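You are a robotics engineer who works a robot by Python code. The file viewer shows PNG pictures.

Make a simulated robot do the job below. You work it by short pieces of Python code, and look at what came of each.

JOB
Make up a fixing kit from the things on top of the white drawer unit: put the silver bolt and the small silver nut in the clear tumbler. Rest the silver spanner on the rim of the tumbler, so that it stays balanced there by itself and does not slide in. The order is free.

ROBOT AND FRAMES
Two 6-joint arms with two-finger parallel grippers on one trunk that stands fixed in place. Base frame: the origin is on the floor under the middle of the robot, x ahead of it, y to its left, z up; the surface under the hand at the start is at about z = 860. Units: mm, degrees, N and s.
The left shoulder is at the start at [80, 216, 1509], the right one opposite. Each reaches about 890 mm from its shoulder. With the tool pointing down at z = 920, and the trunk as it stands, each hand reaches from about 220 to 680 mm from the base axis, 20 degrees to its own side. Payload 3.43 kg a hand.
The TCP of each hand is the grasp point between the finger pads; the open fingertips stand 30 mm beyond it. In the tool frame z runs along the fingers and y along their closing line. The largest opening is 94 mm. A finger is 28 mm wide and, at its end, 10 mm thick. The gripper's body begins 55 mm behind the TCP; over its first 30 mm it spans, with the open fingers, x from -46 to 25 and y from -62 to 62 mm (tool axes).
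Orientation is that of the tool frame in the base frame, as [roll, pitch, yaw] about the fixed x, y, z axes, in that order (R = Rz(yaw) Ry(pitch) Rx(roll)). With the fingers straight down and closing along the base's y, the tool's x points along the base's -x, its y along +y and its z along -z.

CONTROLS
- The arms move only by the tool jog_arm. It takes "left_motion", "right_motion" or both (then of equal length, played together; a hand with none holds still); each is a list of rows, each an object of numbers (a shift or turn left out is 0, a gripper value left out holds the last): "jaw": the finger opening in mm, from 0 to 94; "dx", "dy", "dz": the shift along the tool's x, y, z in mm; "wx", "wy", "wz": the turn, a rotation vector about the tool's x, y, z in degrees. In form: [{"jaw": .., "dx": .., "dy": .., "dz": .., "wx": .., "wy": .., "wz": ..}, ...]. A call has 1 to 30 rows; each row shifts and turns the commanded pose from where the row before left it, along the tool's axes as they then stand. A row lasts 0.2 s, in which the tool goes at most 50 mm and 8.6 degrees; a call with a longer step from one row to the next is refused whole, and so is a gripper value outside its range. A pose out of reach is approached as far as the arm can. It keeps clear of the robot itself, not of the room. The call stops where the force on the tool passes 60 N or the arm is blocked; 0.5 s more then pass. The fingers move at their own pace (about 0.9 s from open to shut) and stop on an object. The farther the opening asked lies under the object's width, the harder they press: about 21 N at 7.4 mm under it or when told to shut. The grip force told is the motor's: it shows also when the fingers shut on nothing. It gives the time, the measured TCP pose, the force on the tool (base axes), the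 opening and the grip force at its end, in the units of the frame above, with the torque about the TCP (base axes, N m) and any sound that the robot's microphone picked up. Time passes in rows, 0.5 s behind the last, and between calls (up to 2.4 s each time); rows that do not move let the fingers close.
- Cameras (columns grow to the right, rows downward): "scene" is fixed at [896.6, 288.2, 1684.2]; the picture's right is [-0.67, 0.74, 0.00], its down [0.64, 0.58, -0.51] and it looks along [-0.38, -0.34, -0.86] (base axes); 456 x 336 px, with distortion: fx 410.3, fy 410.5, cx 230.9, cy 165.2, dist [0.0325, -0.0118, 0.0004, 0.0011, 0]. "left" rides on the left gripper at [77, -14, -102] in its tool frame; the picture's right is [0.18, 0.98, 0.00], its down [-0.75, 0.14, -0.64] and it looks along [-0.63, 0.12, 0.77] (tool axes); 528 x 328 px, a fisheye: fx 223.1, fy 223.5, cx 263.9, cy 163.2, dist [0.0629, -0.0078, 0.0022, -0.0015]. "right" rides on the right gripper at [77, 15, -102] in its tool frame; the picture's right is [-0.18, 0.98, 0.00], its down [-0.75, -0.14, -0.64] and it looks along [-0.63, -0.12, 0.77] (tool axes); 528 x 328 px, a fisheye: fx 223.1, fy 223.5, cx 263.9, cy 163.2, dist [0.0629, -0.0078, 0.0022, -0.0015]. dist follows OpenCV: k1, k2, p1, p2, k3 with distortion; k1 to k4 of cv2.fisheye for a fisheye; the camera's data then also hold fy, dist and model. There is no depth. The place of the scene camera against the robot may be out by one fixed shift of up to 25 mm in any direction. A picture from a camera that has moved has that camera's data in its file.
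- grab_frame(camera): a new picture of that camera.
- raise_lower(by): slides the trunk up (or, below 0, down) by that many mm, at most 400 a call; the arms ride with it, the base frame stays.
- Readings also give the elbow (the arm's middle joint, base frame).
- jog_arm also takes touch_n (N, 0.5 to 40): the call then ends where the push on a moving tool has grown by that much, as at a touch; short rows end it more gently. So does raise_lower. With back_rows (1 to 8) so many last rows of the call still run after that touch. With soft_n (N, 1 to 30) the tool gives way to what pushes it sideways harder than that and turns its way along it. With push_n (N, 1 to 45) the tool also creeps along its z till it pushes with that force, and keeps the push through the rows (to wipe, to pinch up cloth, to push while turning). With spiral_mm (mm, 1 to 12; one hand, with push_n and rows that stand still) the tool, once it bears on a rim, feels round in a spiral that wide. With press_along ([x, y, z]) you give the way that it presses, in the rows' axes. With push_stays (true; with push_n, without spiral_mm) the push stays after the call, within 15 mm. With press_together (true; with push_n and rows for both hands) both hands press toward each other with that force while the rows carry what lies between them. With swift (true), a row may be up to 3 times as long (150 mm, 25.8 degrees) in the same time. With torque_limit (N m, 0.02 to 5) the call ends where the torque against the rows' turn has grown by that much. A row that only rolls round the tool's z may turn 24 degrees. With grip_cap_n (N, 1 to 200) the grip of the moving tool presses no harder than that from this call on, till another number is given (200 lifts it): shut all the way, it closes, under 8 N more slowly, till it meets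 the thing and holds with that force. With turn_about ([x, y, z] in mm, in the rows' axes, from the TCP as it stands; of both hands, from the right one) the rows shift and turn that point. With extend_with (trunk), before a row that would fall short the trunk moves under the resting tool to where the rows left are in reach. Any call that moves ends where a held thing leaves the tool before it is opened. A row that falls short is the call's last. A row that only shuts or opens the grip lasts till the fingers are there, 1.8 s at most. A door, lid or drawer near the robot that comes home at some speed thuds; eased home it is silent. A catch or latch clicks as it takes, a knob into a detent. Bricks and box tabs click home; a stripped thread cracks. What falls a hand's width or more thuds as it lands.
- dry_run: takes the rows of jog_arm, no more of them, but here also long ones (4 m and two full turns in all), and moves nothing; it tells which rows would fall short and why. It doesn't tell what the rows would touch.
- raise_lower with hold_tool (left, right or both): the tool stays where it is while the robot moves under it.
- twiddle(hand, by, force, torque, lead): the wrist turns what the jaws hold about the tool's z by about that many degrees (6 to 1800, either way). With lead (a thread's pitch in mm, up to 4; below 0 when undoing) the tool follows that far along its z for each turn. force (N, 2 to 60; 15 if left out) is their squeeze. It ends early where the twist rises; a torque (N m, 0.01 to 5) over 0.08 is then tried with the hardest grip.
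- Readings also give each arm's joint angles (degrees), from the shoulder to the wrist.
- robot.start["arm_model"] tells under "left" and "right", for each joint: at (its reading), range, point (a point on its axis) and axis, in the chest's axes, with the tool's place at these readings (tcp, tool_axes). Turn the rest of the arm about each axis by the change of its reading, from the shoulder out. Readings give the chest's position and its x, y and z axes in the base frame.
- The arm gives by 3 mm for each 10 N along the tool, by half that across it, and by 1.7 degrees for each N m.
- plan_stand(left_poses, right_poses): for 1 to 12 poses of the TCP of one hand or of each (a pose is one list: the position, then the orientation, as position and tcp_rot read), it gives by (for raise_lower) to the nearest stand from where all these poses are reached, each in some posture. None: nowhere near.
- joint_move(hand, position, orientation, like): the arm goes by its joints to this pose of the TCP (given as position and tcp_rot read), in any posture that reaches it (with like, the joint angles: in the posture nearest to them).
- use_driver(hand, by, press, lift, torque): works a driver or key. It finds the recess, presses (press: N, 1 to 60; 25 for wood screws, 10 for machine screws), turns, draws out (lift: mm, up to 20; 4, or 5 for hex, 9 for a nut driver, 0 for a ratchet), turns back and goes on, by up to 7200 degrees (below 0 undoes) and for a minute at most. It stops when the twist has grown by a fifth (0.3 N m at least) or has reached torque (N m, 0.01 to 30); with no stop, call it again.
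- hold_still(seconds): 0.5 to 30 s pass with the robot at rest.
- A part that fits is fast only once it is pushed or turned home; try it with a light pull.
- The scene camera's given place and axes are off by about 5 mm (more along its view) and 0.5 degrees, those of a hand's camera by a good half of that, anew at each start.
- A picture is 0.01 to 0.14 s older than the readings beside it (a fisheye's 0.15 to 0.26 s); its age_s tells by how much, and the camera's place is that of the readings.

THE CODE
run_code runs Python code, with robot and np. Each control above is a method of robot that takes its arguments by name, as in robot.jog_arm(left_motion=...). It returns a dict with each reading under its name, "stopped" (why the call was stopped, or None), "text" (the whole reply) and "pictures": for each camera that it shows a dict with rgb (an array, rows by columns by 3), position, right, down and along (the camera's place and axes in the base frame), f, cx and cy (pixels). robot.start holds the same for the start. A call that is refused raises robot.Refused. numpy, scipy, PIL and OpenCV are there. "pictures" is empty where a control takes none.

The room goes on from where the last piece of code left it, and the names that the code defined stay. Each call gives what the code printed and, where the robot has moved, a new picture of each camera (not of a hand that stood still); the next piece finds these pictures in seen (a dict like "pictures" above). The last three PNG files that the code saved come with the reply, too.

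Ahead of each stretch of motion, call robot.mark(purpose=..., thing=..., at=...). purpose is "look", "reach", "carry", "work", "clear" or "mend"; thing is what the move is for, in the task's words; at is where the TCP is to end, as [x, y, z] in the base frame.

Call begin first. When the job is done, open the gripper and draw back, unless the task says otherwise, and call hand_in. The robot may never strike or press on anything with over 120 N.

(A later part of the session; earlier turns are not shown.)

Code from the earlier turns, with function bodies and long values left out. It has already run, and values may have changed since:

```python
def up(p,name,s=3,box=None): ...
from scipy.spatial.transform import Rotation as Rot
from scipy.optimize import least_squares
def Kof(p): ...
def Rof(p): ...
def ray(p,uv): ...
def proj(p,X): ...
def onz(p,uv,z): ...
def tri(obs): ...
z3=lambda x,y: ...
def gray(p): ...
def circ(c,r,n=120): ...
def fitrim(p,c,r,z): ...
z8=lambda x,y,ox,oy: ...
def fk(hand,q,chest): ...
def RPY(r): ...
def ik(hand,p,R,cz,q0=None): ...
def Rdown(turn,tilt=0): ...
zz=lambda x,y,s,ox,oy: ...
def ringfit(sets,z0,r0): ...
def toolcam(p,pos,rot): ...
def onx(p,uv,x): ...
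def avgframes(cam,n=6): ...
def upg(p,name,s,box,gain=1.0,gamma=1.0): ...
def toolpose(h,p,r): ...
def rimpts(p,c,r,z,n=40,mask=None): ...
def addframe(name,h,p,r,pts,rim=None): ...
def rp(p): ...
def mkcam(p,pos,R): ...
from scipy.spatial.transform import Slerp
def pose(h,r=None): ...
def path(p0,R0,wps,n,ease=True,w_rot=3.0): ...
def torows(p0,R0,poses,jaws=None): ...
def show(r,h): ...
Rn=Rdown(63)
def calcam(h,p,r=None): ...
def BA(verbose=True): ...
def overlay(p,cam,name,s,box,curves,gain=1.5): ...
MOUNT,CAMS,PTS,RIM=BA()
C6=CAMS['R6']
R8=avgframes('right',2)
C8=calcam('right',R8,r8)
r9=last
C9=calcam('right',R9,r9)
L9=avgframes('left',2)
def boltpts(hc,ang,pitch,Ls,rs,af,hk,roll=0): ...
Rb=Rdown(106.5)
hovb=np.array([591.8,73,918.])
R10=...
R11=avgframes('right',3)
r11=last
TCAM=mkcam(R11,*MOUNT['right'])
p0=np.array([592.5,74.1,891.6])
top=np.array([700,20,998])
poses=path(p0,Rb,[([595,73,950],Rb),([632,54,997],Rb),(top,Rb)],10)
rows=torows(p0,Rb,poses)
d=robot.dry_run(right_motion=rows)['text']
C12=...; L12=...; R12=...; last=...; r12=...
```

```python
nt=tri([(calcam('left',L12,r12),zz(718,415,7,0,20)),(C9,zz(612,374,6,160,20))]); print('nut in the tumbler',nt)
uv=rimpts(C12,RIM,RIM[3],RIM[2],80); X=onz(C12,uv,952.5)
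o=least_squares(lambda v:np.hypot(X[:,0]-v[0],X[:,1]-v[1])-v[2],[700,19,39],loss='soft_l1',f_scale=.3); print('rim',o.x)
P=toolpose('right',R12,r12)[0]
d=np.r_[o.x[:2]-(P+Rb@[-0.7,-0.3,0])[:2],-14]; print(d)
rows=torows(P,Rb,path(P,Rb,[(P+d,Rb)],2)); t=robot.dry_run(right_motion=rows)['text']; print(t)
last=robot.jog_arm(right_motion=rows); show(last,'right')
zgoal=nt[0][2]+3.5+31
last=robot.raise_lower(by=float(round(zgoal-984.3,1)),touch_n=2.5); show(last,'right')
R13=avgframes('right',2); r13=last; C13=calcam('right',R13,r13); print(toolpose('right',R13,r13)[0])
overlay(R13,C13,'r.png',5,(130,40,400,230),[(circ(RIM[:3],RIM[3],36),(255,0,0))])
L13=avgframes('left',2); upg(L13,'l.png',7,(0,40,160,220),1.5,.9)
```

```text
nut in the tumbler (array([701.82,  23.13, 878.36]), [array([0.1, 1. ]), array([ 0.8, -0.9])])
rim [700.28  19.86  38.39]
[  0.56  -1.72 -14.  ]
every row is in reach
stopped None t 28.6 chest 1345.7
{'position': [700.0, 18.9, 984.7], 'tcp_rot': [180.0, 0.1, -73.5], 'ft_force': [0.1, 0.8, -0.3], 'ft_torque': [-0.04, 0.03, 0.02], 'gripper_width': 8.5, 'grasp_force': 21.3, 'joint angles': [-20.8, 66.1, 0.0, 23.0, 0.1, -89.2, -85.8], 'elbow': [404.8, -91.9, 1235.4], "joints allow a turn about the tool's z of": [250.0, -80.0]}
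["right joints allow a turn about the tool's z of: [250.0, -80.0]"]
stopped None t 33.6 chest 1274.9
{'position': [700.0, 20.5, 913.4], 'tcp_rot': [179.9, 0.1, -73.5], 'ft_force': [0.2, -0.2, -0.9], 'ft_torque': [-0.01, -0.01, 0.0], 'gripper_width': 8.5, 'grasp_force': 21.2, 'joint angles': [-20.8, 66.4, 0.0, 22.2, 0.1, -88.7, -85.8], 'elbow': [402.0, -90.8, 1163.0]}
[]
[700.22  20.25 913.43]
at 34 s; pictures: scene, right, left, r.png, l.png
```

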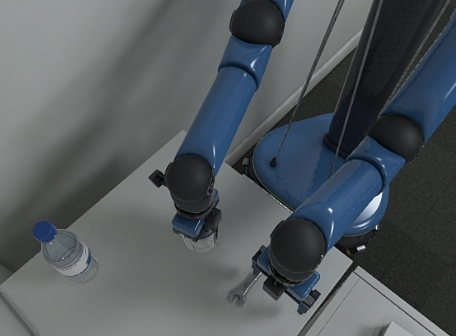

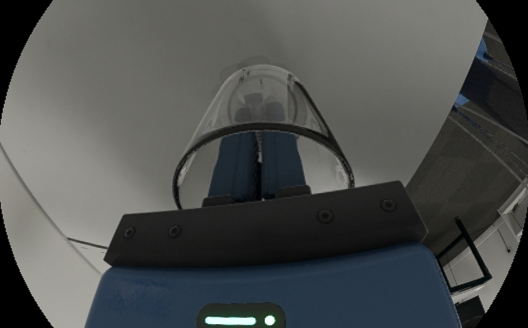

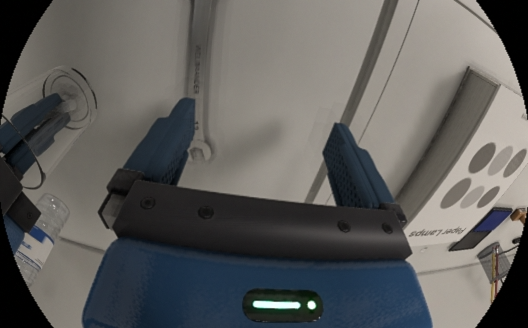

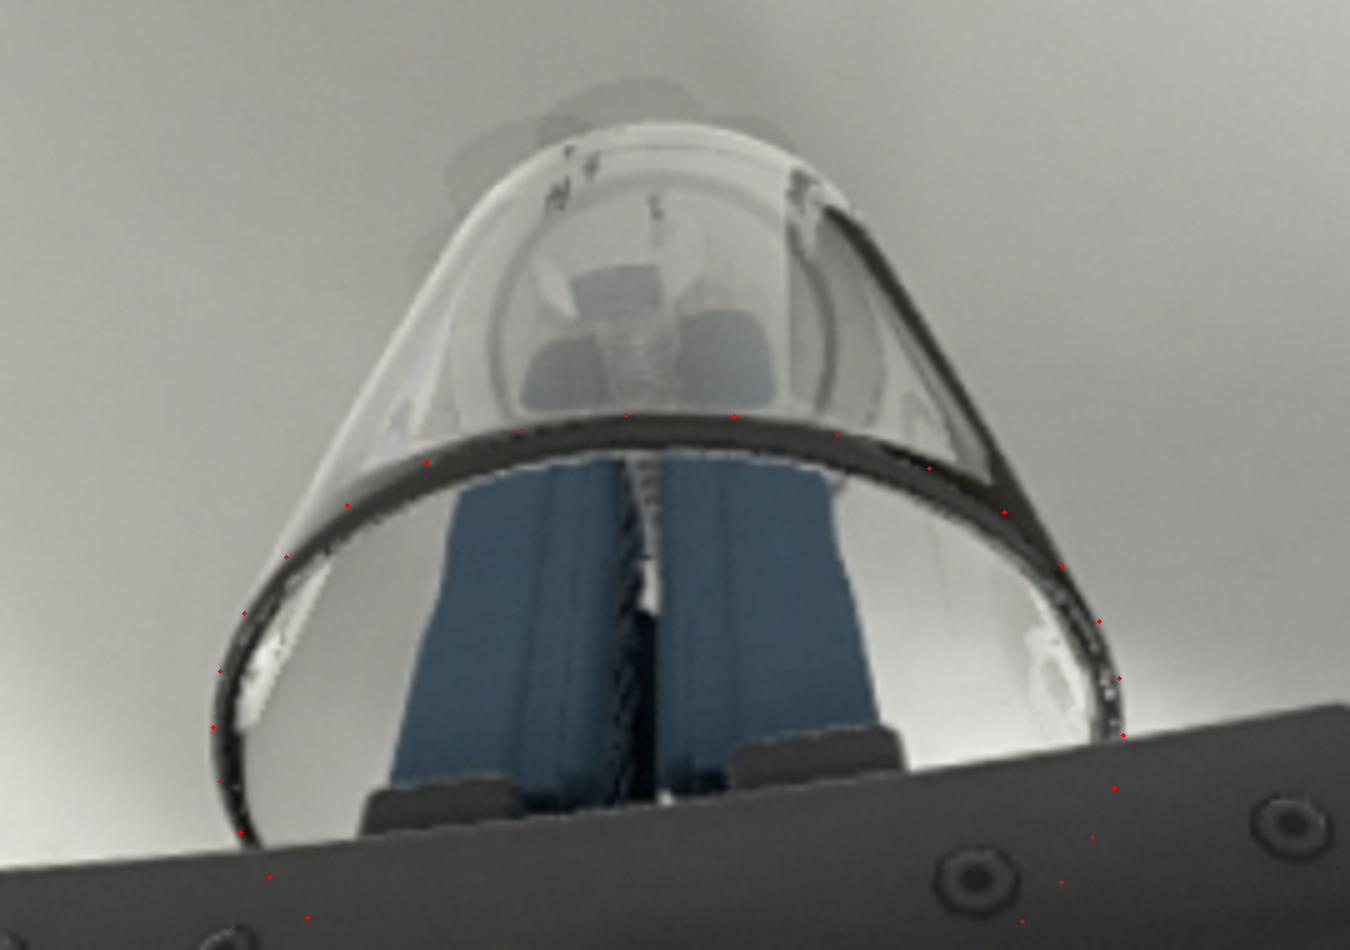

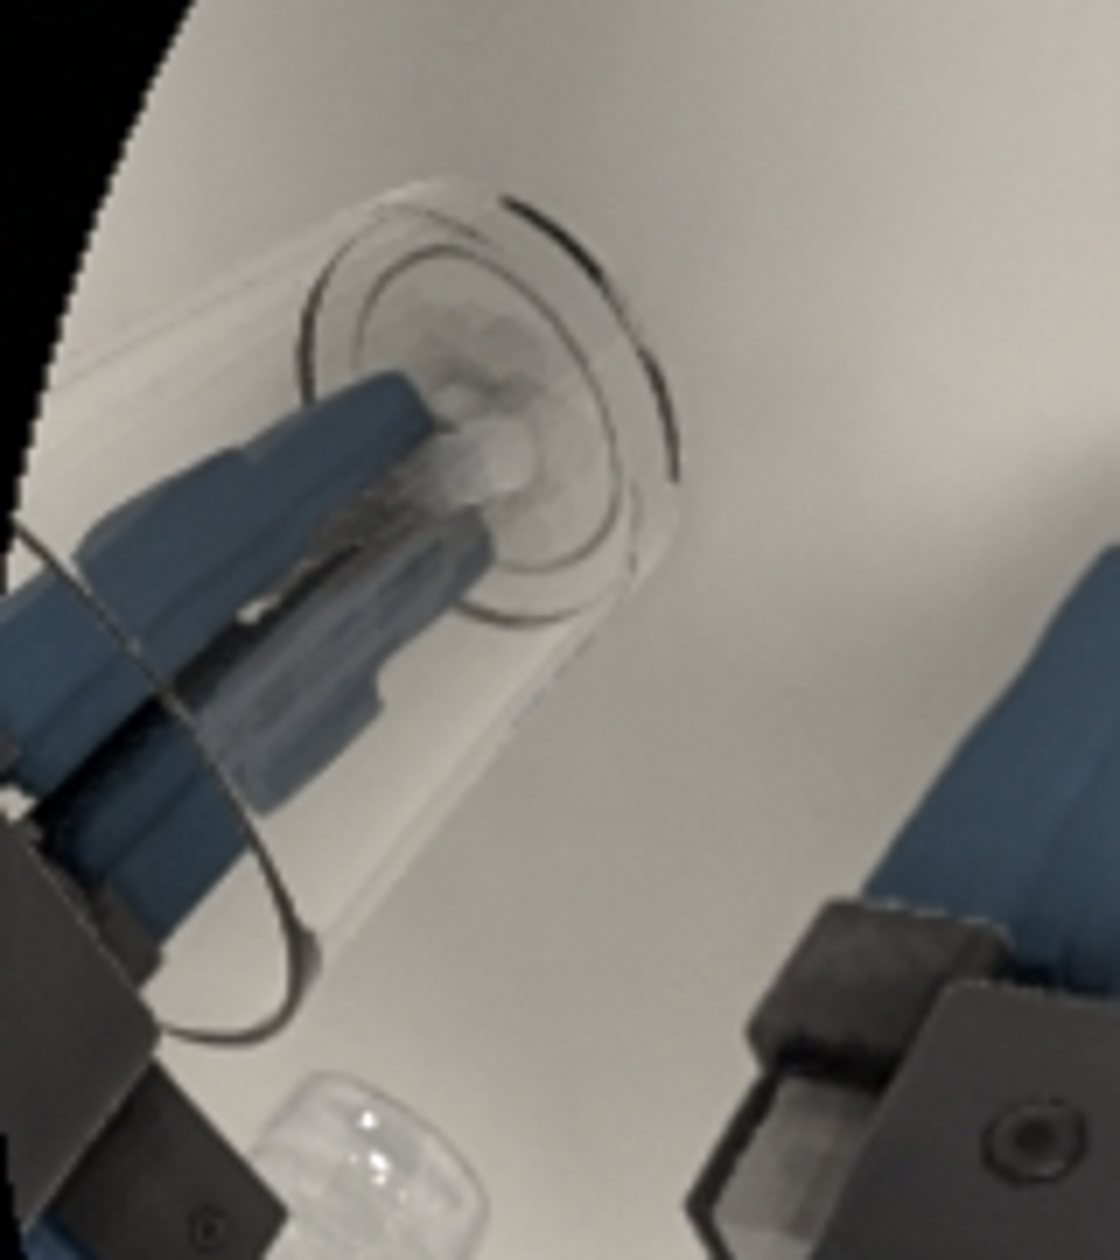

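```python
robot.mark(purpose="clear",thing="silver bolt",at=[700,20,995])
last=robot.jog_arm(right_motion=[dict(jaw=20)]); show(last,'right')
last=robot.raise_lower(by=82); show(last,'right'); print(last['left_position'])
R14=avgframes('right',2); r14=last; C14=calcam('right',R14,r14)
overlay(R14,C14,'r.png',7,(190,20,360,200),[(circ(RIM[:3],RIM[3],36),(255,0,0))])
L14=avgframes('left',3); upg(L14,'l.png',6,(0,0,260,170),1.5,.9)
```

```text
stopped None t 34.4 chest 1274.9
{'position': [699.9, 20.1, 913.1], 'tcp_rot': [179.9, 0.1, -73.5], 'ft_force': [-0.6, -0.6, 0.5], 'mean force': [-0.03, -0.1, 0.11], 'ft_torque': [0.03, 0.01, 0.0], 'gripper_width': 20.4, 'grasp_force': 0.0, 'joint angles': [-20.7, 66.2, 0.0, 22.5, 0.1, -88.9, -85.9], 'elbow': [405.1, -91.5, 1163.2], "joints allow a turn about the tool's z of": [250.0, -80.0]}
["right joints allow a turn about the tool's z of: [250.0, -80.0]"]
stopped None t 36.2 chest 1353.7
{'position': [700.4, 18.3, 995.3], 'tcp_rot': [179.9, 0.1, -73.5], 'ft_force': [-0.6, -0.3, 0.9], 'ft_torque': [-0.01, 0.01, 0.02], 'gripper_width': 20.4, 'grasp_force': 0.1, 'joint angles': [-20.7, 65.7, 0.0, 23.9, 0.1, -89.8, -85.9], 'elbow': [406.3, -93.1, 1238.9]}
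[]
[682.6, 215.7, 1015.1]
at 36 s; pictures: scene, right, left, r.png, l.png
```

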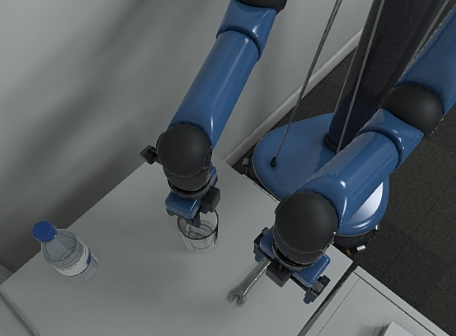

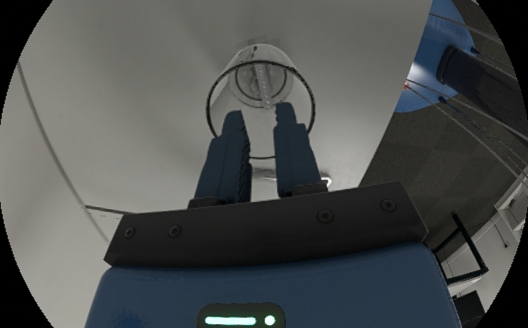

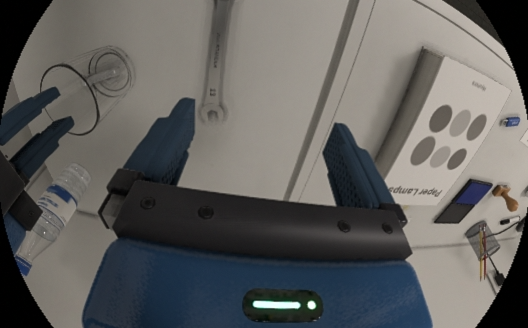

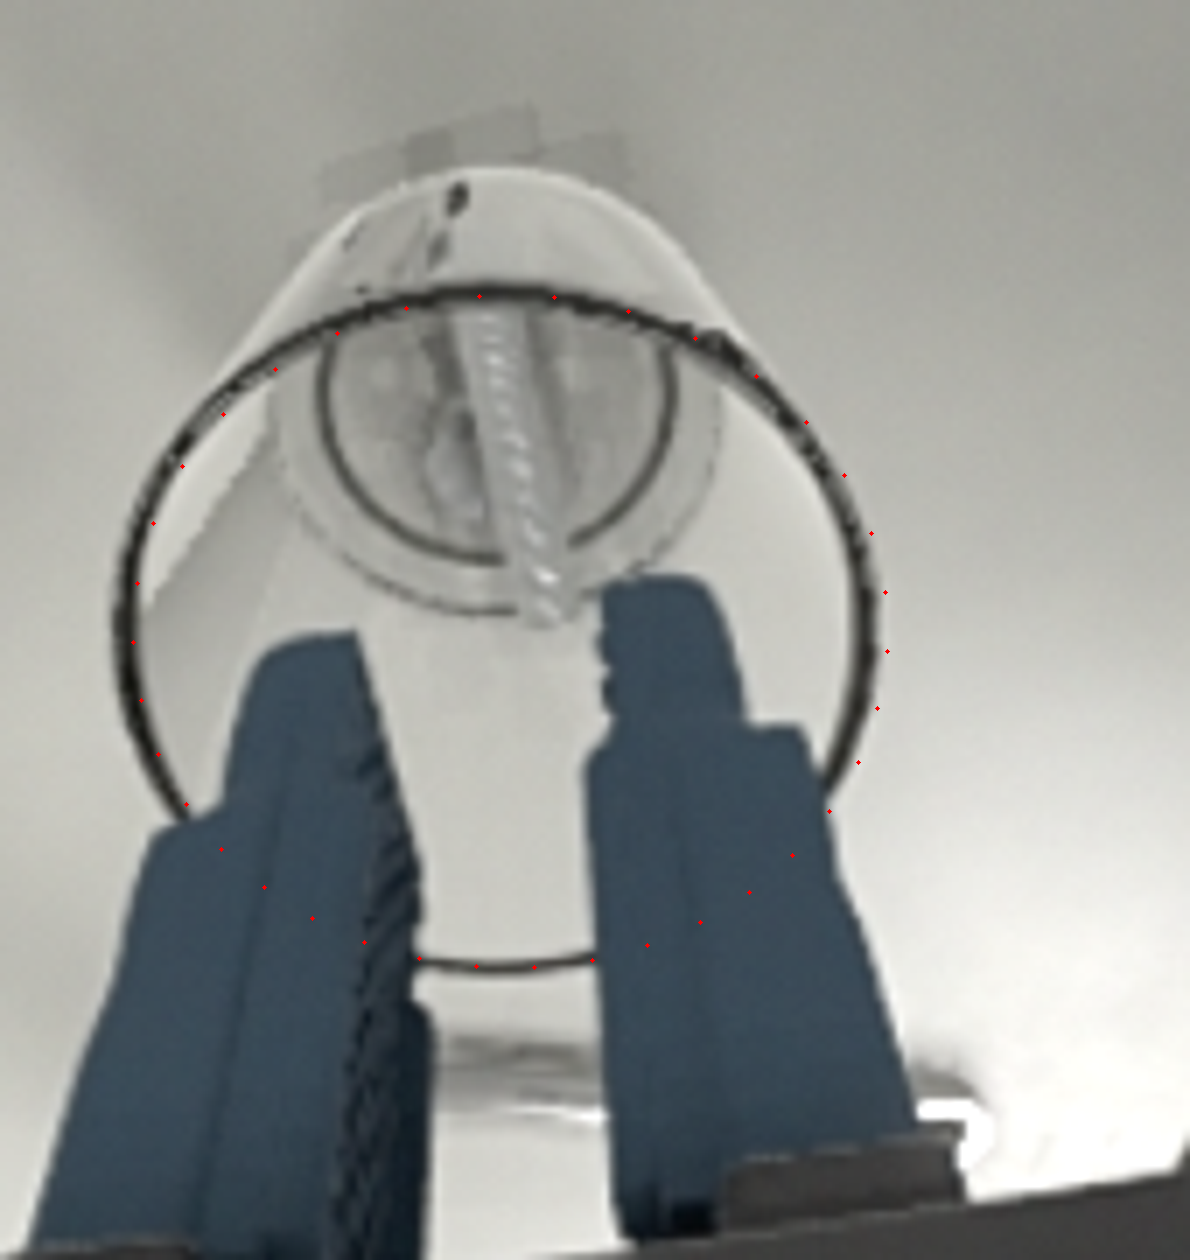

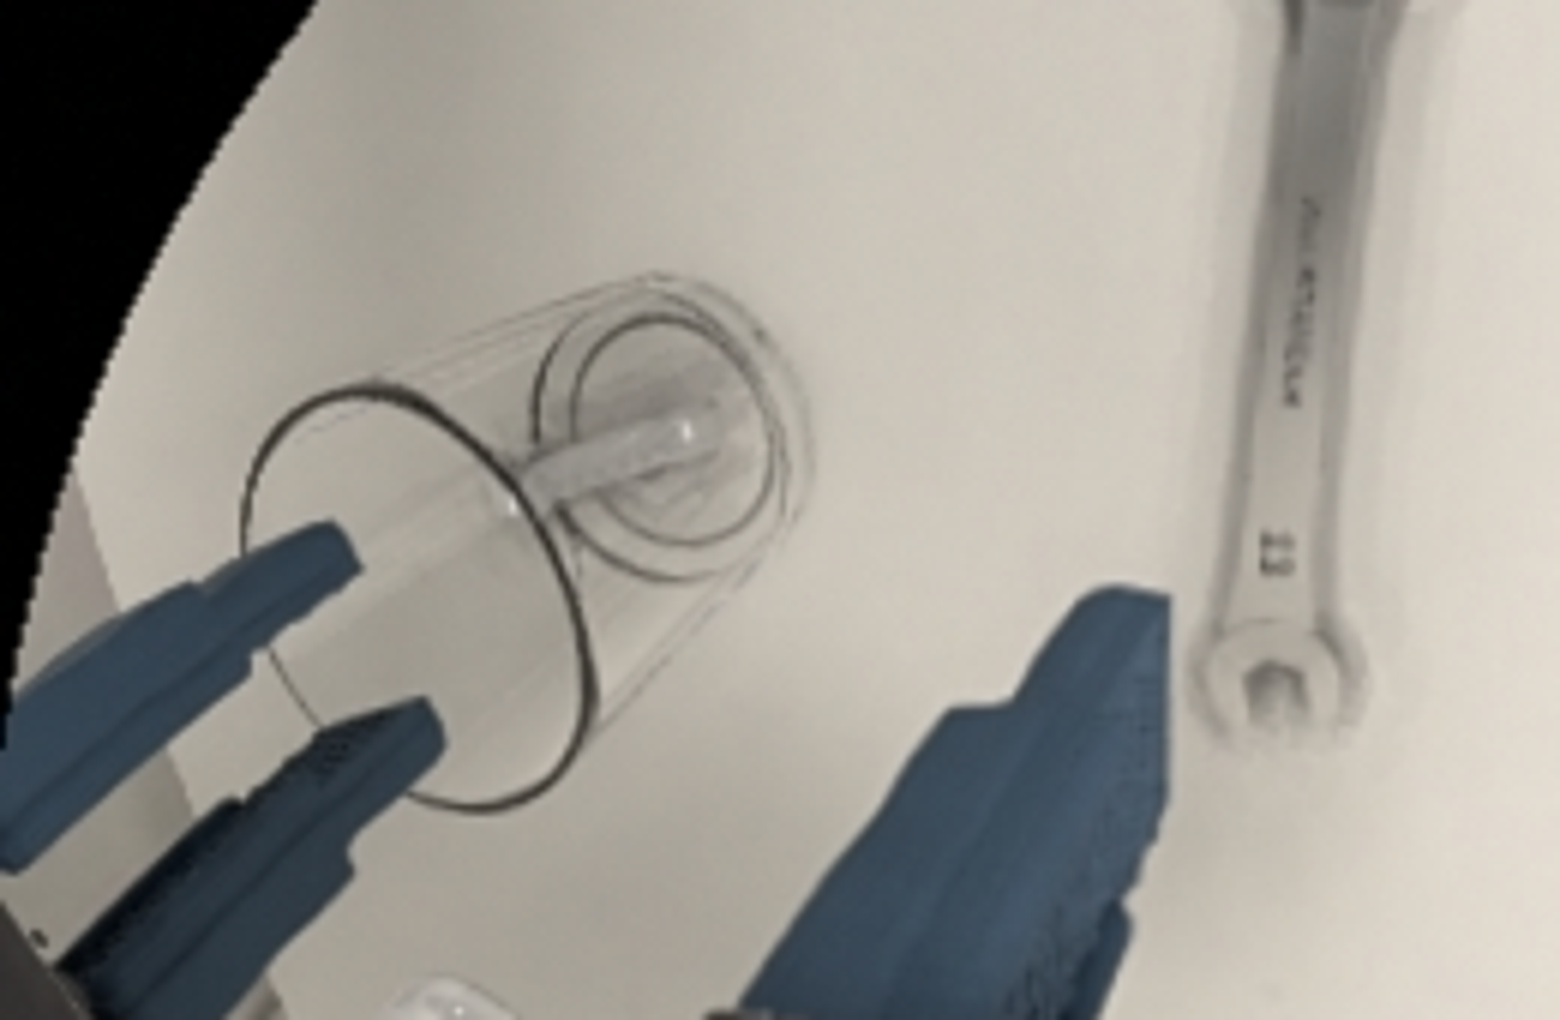

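```python
CL14=calcam('left',L14,r14); CL9=calcam('left',L9,r9)
ring=tri([(C6,zz(980,1033,10,300,20)),(C9,zz(1407,592,6,160,20)),(CAMS['R0'],zz(1130,120,8,310,0)),(C8,(434.5,165.5)),(C12,zz(1072,1195,8,190,30))]); print('ring',ring)
print('13',PTS['13'],onz(CL14,zz(1276,555,6,0,0),866))
for nm,pp in dict(jawtips=[(1232,735),(1320,735)],head=[(1205,680),(1343,680)],neck=[(1235,610),(1315,612)],mid=[(1262,330),(1332,335)],far=[(1297,80),(1372,80)],txt=[(1312,200),(1290,405)]).items():
    print(nm,onz(CL14,[zz(x,y,6,0,0) for x,y in pp],866).tolist())
upg(R10,'a.png',8,(90,145,270,210),1.7,.85); upg(R11,'b.png',10,(80,170,215,220),1.7,.85); upg(R8,'c.png',14,(370,140,460,195),1.3,.9)
```

```text
ring (array([594.03, 161.42, 867.69]), [array([-0.9,  0.4]), array([1. , 0.6]), array([-0.6,  0. ]), array([-0. , -0.4]), array([0.3, 0.2])])
13 [712.77 157.95 866.28] [714.15 158.91 866.  ]
jawtips [[757.3918961946249, 151.7086871726112, 866.0], [754.3738082427324, 171.08477403032626, 866.0]]
head [[744.7602082018293, 145.31610604353898, 866.0], [740.2965356036693, 174.97266353046635, 866.0]]
neck [[727.5153565683484, 151.13178021981807, 866.0], [725.5552436818588, 167.8393750293366, 866.0]]
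mid [[668.8316886839704, 152.67234263518043, 866.0], [668.1274889741171, 165.90942502303201, 866.0]]
far [[622.3578555105581, 154.39491210158906, 866.0], [620.8170992024396, 167.47261326009408, 866.0]]
txt [[643.5122360377204, 159.5216158665259, 866.0], [682.7633589249785, 159.26910582590966, 866.0]]
at 36 s; pictures: a.png, b.png, c.png
```

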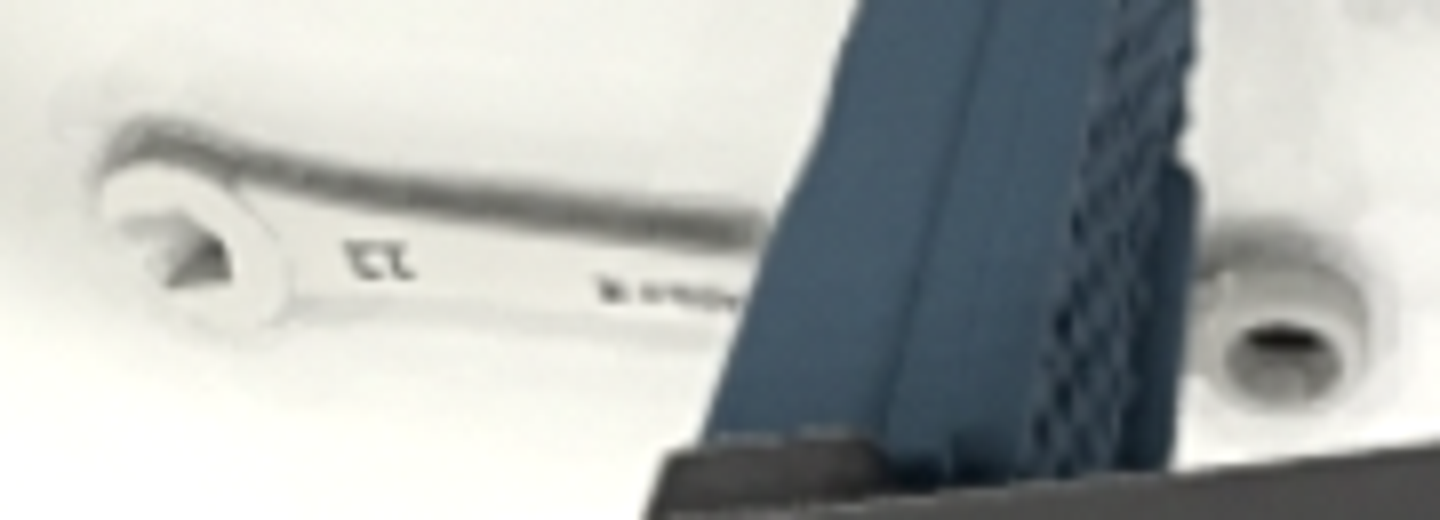

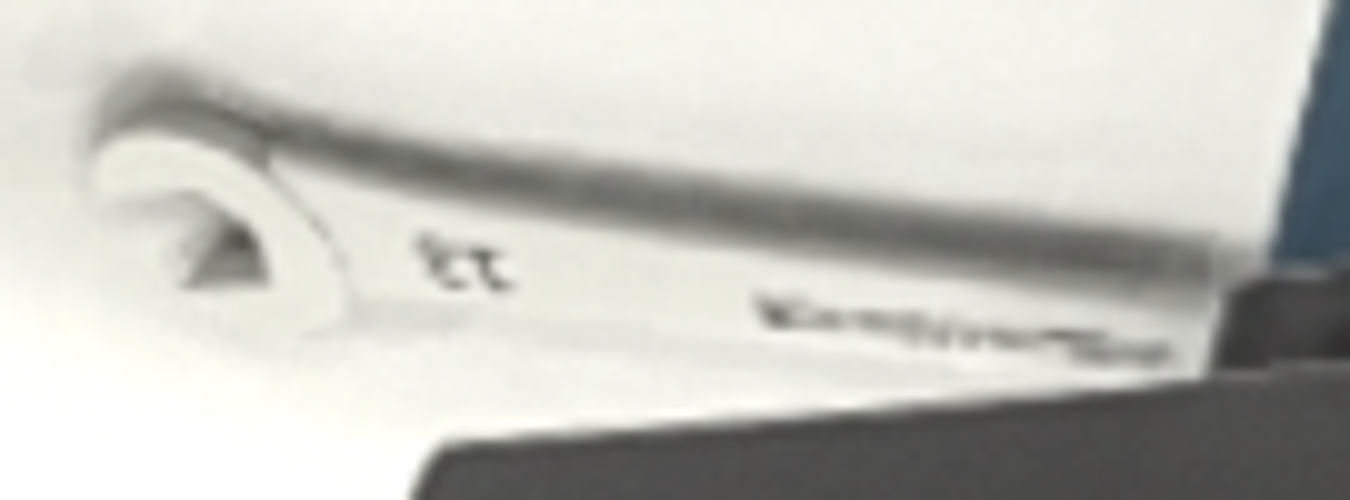

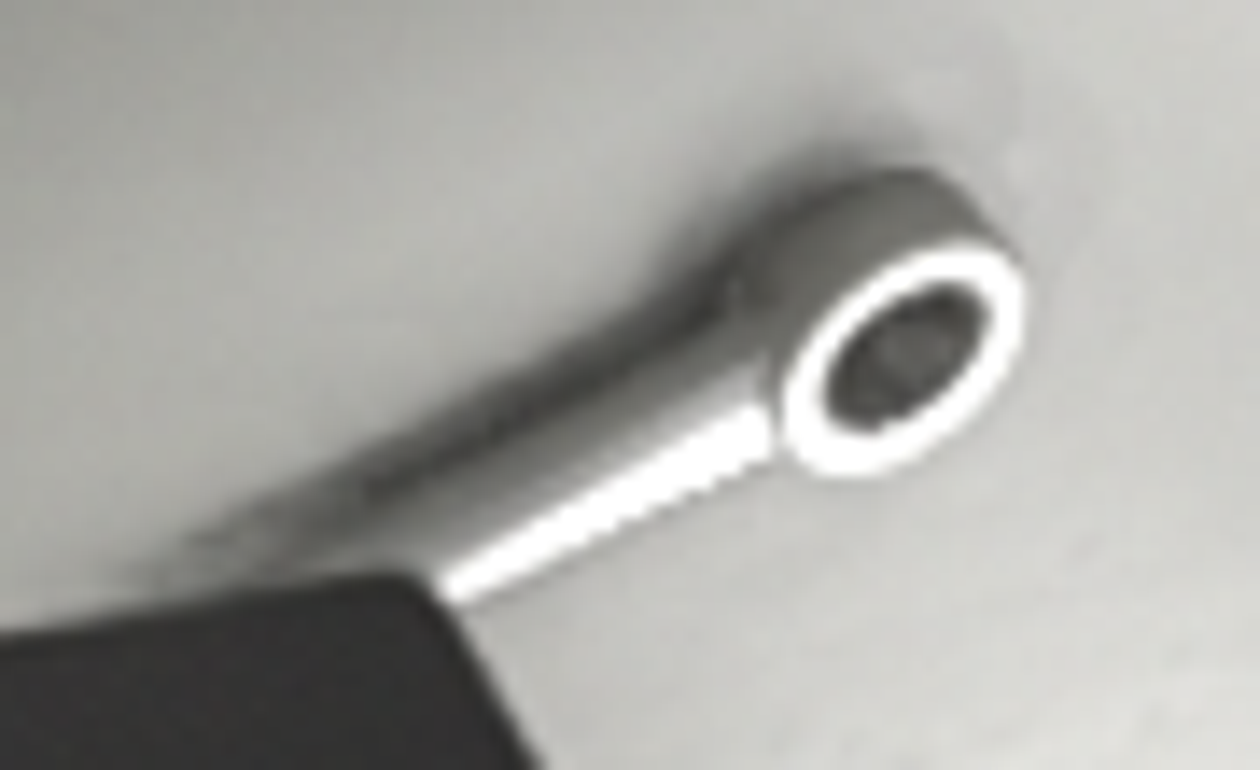

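```python
n=14
pr=np.array([700.2,19,995.3]); pl,Rl=toolpose('left',L14,r14); print(pl)
Rs=Rdown(-1); hovs=np.array([673,159.5,914.])
pl=np.array([682.5,215.5,1015.5]); Rl=Rdown(0)
def lin(p0,R0,p1,R1,n,k=.3):
    u=np.linspace(0,1,n+1)[1:]; u=(1-k)*u+k*(1-np.cos(np.pi*u))/2
    return list(zip(p0+np.outer(u,np.array(p1)-p0),Slerp([0,1],Rot.from_matrix([R0,R1]))(np.clip(u,0,1)).as_matrix()))
rr=torows(pr,Rb,lin(pr,Rb,[675,-170,1005],Rdown(5),n),[None]*4+[94]+[None]*(n-5))
lr=torows(pl,Rl,path(pl,Rl,[([675,166,955],Rs),(hovs,Rs)],n),[34]*n)
print(max(abs(r['wz']) for r in rr)); d=robot.dry_run(left_motion=lr,right_motion=rr)['text']; print(d)
if d.startswith('every'):
    robot.mark(purpose="reach",thing="silver spanner",at=[673,159.5,891])
    last=robot.jog_arm(left_motion=lr,right_motion=rr); show(last,'left'); show(last,'right')
    L15=avgframes('left',3); r15=last; C15=calcam('left',L15,r15); print(toolpose('left',L15,r15)[0])
    ax=np.array([[x,159.5-(x-673)*0.0175,865.5] for x in np.arange(583,760,10)])
    overlay(L15,C15,'l.png',6,(180,0,350,210),[(ax,(255,0,0)),(np.array([[673,159.5,865.5]]),(0,255,0))])
```

```text
[ 682.04  215.39 1015.02]
8.463
every row is in reach
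stopped None t 39.4 chest 1353.7
{'position': [671.7, 160.1, 914.7], 'tcp_rot': [-179.9, -0.2, 179.0], 'ft_force': [0.0, -0.2, -0.2], 'ft_torque': [0.0, -0.02, 0.0], 'gripper_width': 34.4, 'grasp_force': 0.1, 'joint angles': [-5.4, 43.4, 0.0, 53.9, 0.0, -97.5, 4.4], 'elbow': [353.6, 190.4, 1117.6], "joints allow a turn about the tool's z of": [170.0, -160.0]}
["left joints allow a turn about the tool's z of: [170.0, -160.0]", "right joints allow a turn about the tool's z of: [170.0, -170.0]"]
stopped None t 39.4 chest 1353.7
{'position': [673.9, -169.9, 1005.5], 'tcp_rot': [179.8, 0.0, -174.8], 'ft_force': [0.0, -0.3, -0.3], 'ft_torque': [0.03, 0.02, -0.01], 'gripper_width': 94.0, 'grasp_force': 0.0, 'joint angles': [-4.4, 46.0, 0.0, 65.4, 0.2, -111.5, -0.7], 'elbow': [366.2, -190.4, 1130.6], "joints allow a turn about the tool's z of": [170.0, -170.0]}
["left joints allow a turn about the tool's z of: [170.0, -160.0]", "right joints allow a turn about the tool's z of: [170.0, -170.0]"]
[671.8  159.95 914.81]
at 39 s; pictures: scene, right, left, l.png
```

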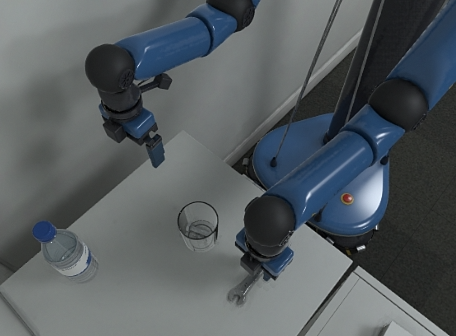

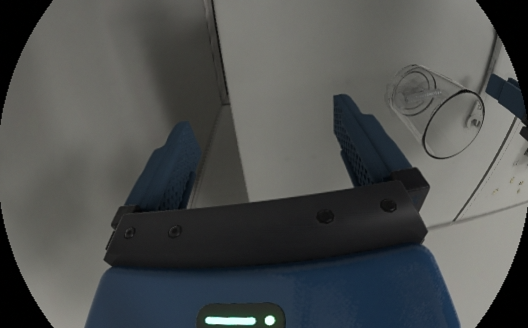

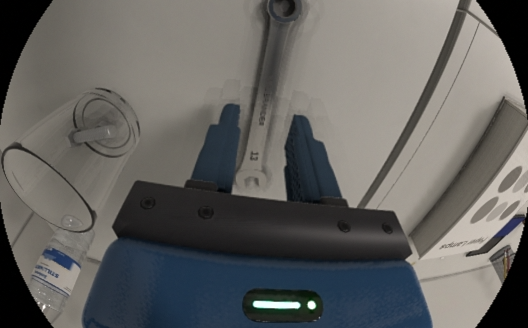

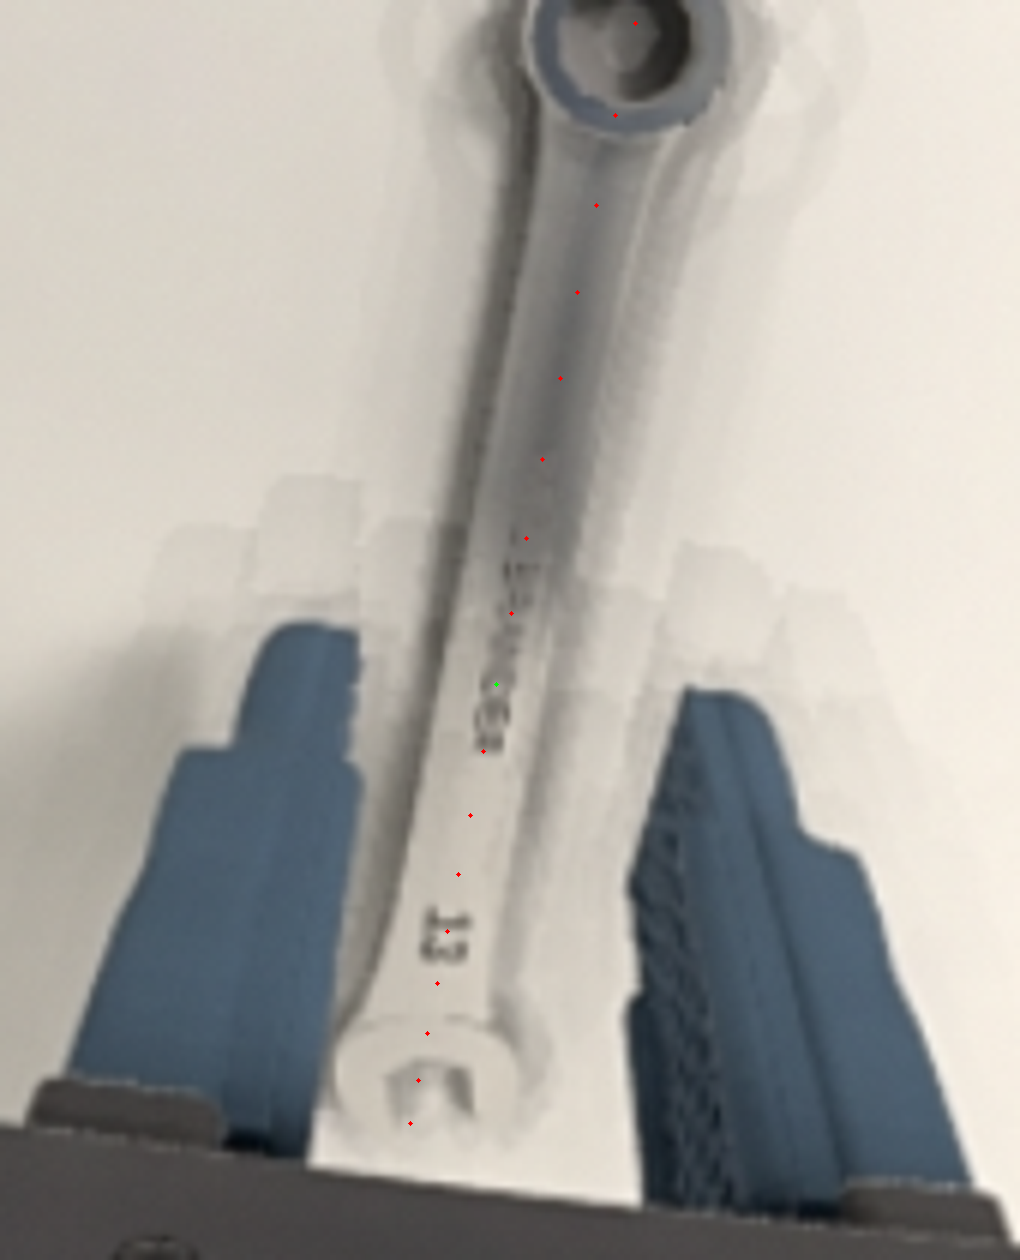

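```python
rows=[dict(dx=-.3,dy=-.1,dz=5)]*4+[dict(dz=2),dict(dz=1.5),dict(dz=1),dict(dz=1),dict(dz=1),dict(dz=1)]
last=robot.jog_arm(left_motion=rows,touch_n=2.5); show(last,'left'); rt=last
if last['stopped'] and last['left_position'][2]<893:
    last=robot.jog_arm(left_motion=[dict(dz=-.6),dict(jaw=0)]); show(last,'left')
L16=avgframes('left',3); r16=last; C16=calcam('left',L16,r16); print(toolpose('left',L16,r16)[0])
upg(L16,'l.png',6,(180,0,350,210),1.6,.85)
```

```text
stopped stopped in row 9 (left hand): the force on the tool changed by as much as was asked; the commanded pose now lies on the row's line, as far along as the tool got t 41.8 chest 1353.7
{'position': [674.4, 160.1, 890.0], 'tcp_rot': [-179.9, -0.1, 179.0], 'ft_force': [-0.7, 0.4, 0.8], 'ft_torque': [0.01, 0.01, 0.0], 'gripper_width': 34.4, 'grasp_force': 0.1, 'joint angles': [-5.4, 44.2, 0.0, 48.0, 0.0, -92.4, 4.4], 'elbow': [360.3, 191.4, 1120.7], "joints allow a turn about the tool's z of": [170.0, -160.0]}
["left joints allow a turn about the tool's z of: [170.0, -160.0]", "stopped in row 9 (left hand): the force on the tool changed by as much as was asked; the commanded pose now lies on the row's line, as far along as the tool got"]
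stopped None t 42.6 chest 1353.7
{'position': [674.7, 160.0, 890.0], 'tcp_rot': [-179.9, -0.1, 179.0], 'ft_force': [-0.1, -0.6, 0.9], 'ft_torque': [-0.04, -0.06, 0.0], 'gripper_width': 13.3, 'grasp_force': 20.7, 'joint angles': [-5.4, 44.2, 0.0, 48.0, 0.0, -92.4, 4.4], 'elbow': [360.3, 191.4, 1120.7], "joints allow a turn about the tool's z of": [170.0, -160.0]}
["left joints allow a turn about the tool's z of: [170.0, -160.0]"]
[674.16 159.31 890.36]
at 43 s; pictures: scene, left, l.png
```

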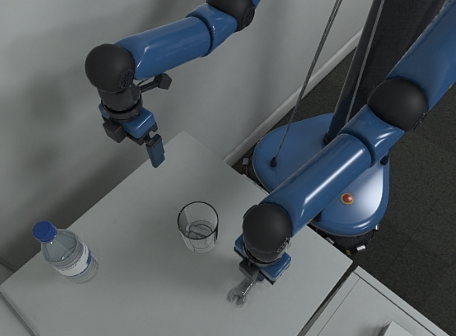

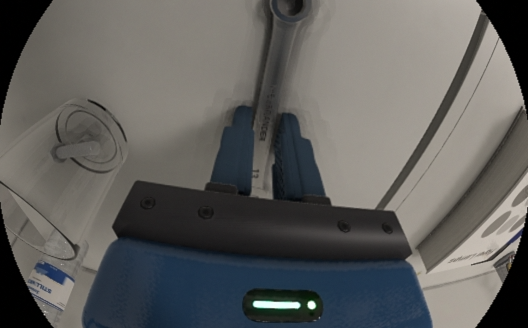

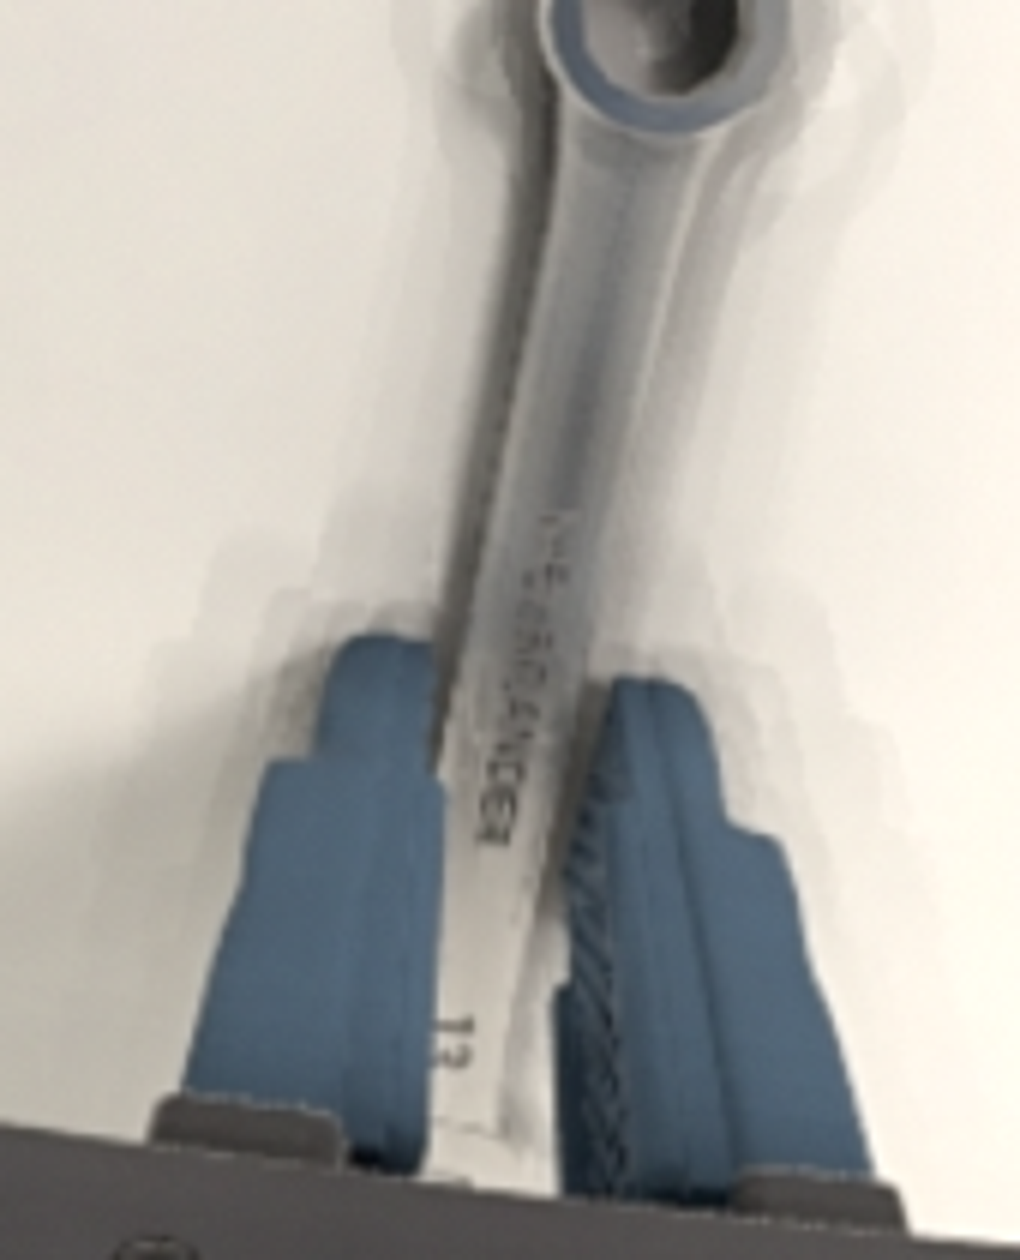

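```python
p0=np.array([674,159.6,890.6]); top=np.array([700.2,19.8,995])
poses=path(p0,Rs,[([675,157,945],Rs),([684,110,999],Rs),(top,Rs)],13)
rows=torows(p0,Rs,poses); d=robot.dry_run(left_motion=rows)['text']; print(d)
if d.startswith('every'):
    robot.mark(purpose="carry",thing="silver spanner",at=[700.2,19.8,983])
    last=robot.jog_arm(left_motion=rows); show(last,'left')
    L17=avgframes('left',3); r17=last; C17=calcam('left',L17,r17); print(toolpose('left',L17,r17)[0])
    overlay(L17,C17,'l.png',6,(180,0,350,210),[(circ(RIM[:3],RIM[3],36),(255,0,0))])
    R17=avgframes('right',3); upg(R17,'r.png',8,(370,30,528,200),1.6,.85)
```

```text
every row is in reach
stopped None t 45.6 chest 1353.7
{'position': [700.0, 19.2, 995.3], 'tcp_rot': [-179.9, -0.2, 179.1], 'ft_force': [0.1, 0.1, -0.7], 'ft_torque': [0.02, 0.01, -0.03], 'gripper_width': 13.2, 'grasp_force': 21.0, 'joint angles': [-17.5, 59.6, 0.0, 36.4, 0.0, -96.3, 16.6], 'elbow': [398.0, 115.1, 1205.1], "joints allow a turn about the tool's z of": [180.0, -150.0]}
["left joints allow a turn about the tool's z of: [180.0, -150.0]"]
[700.31  18.92 995.02]
at 46 s; pictures: scene, left, l.png, r.png
```

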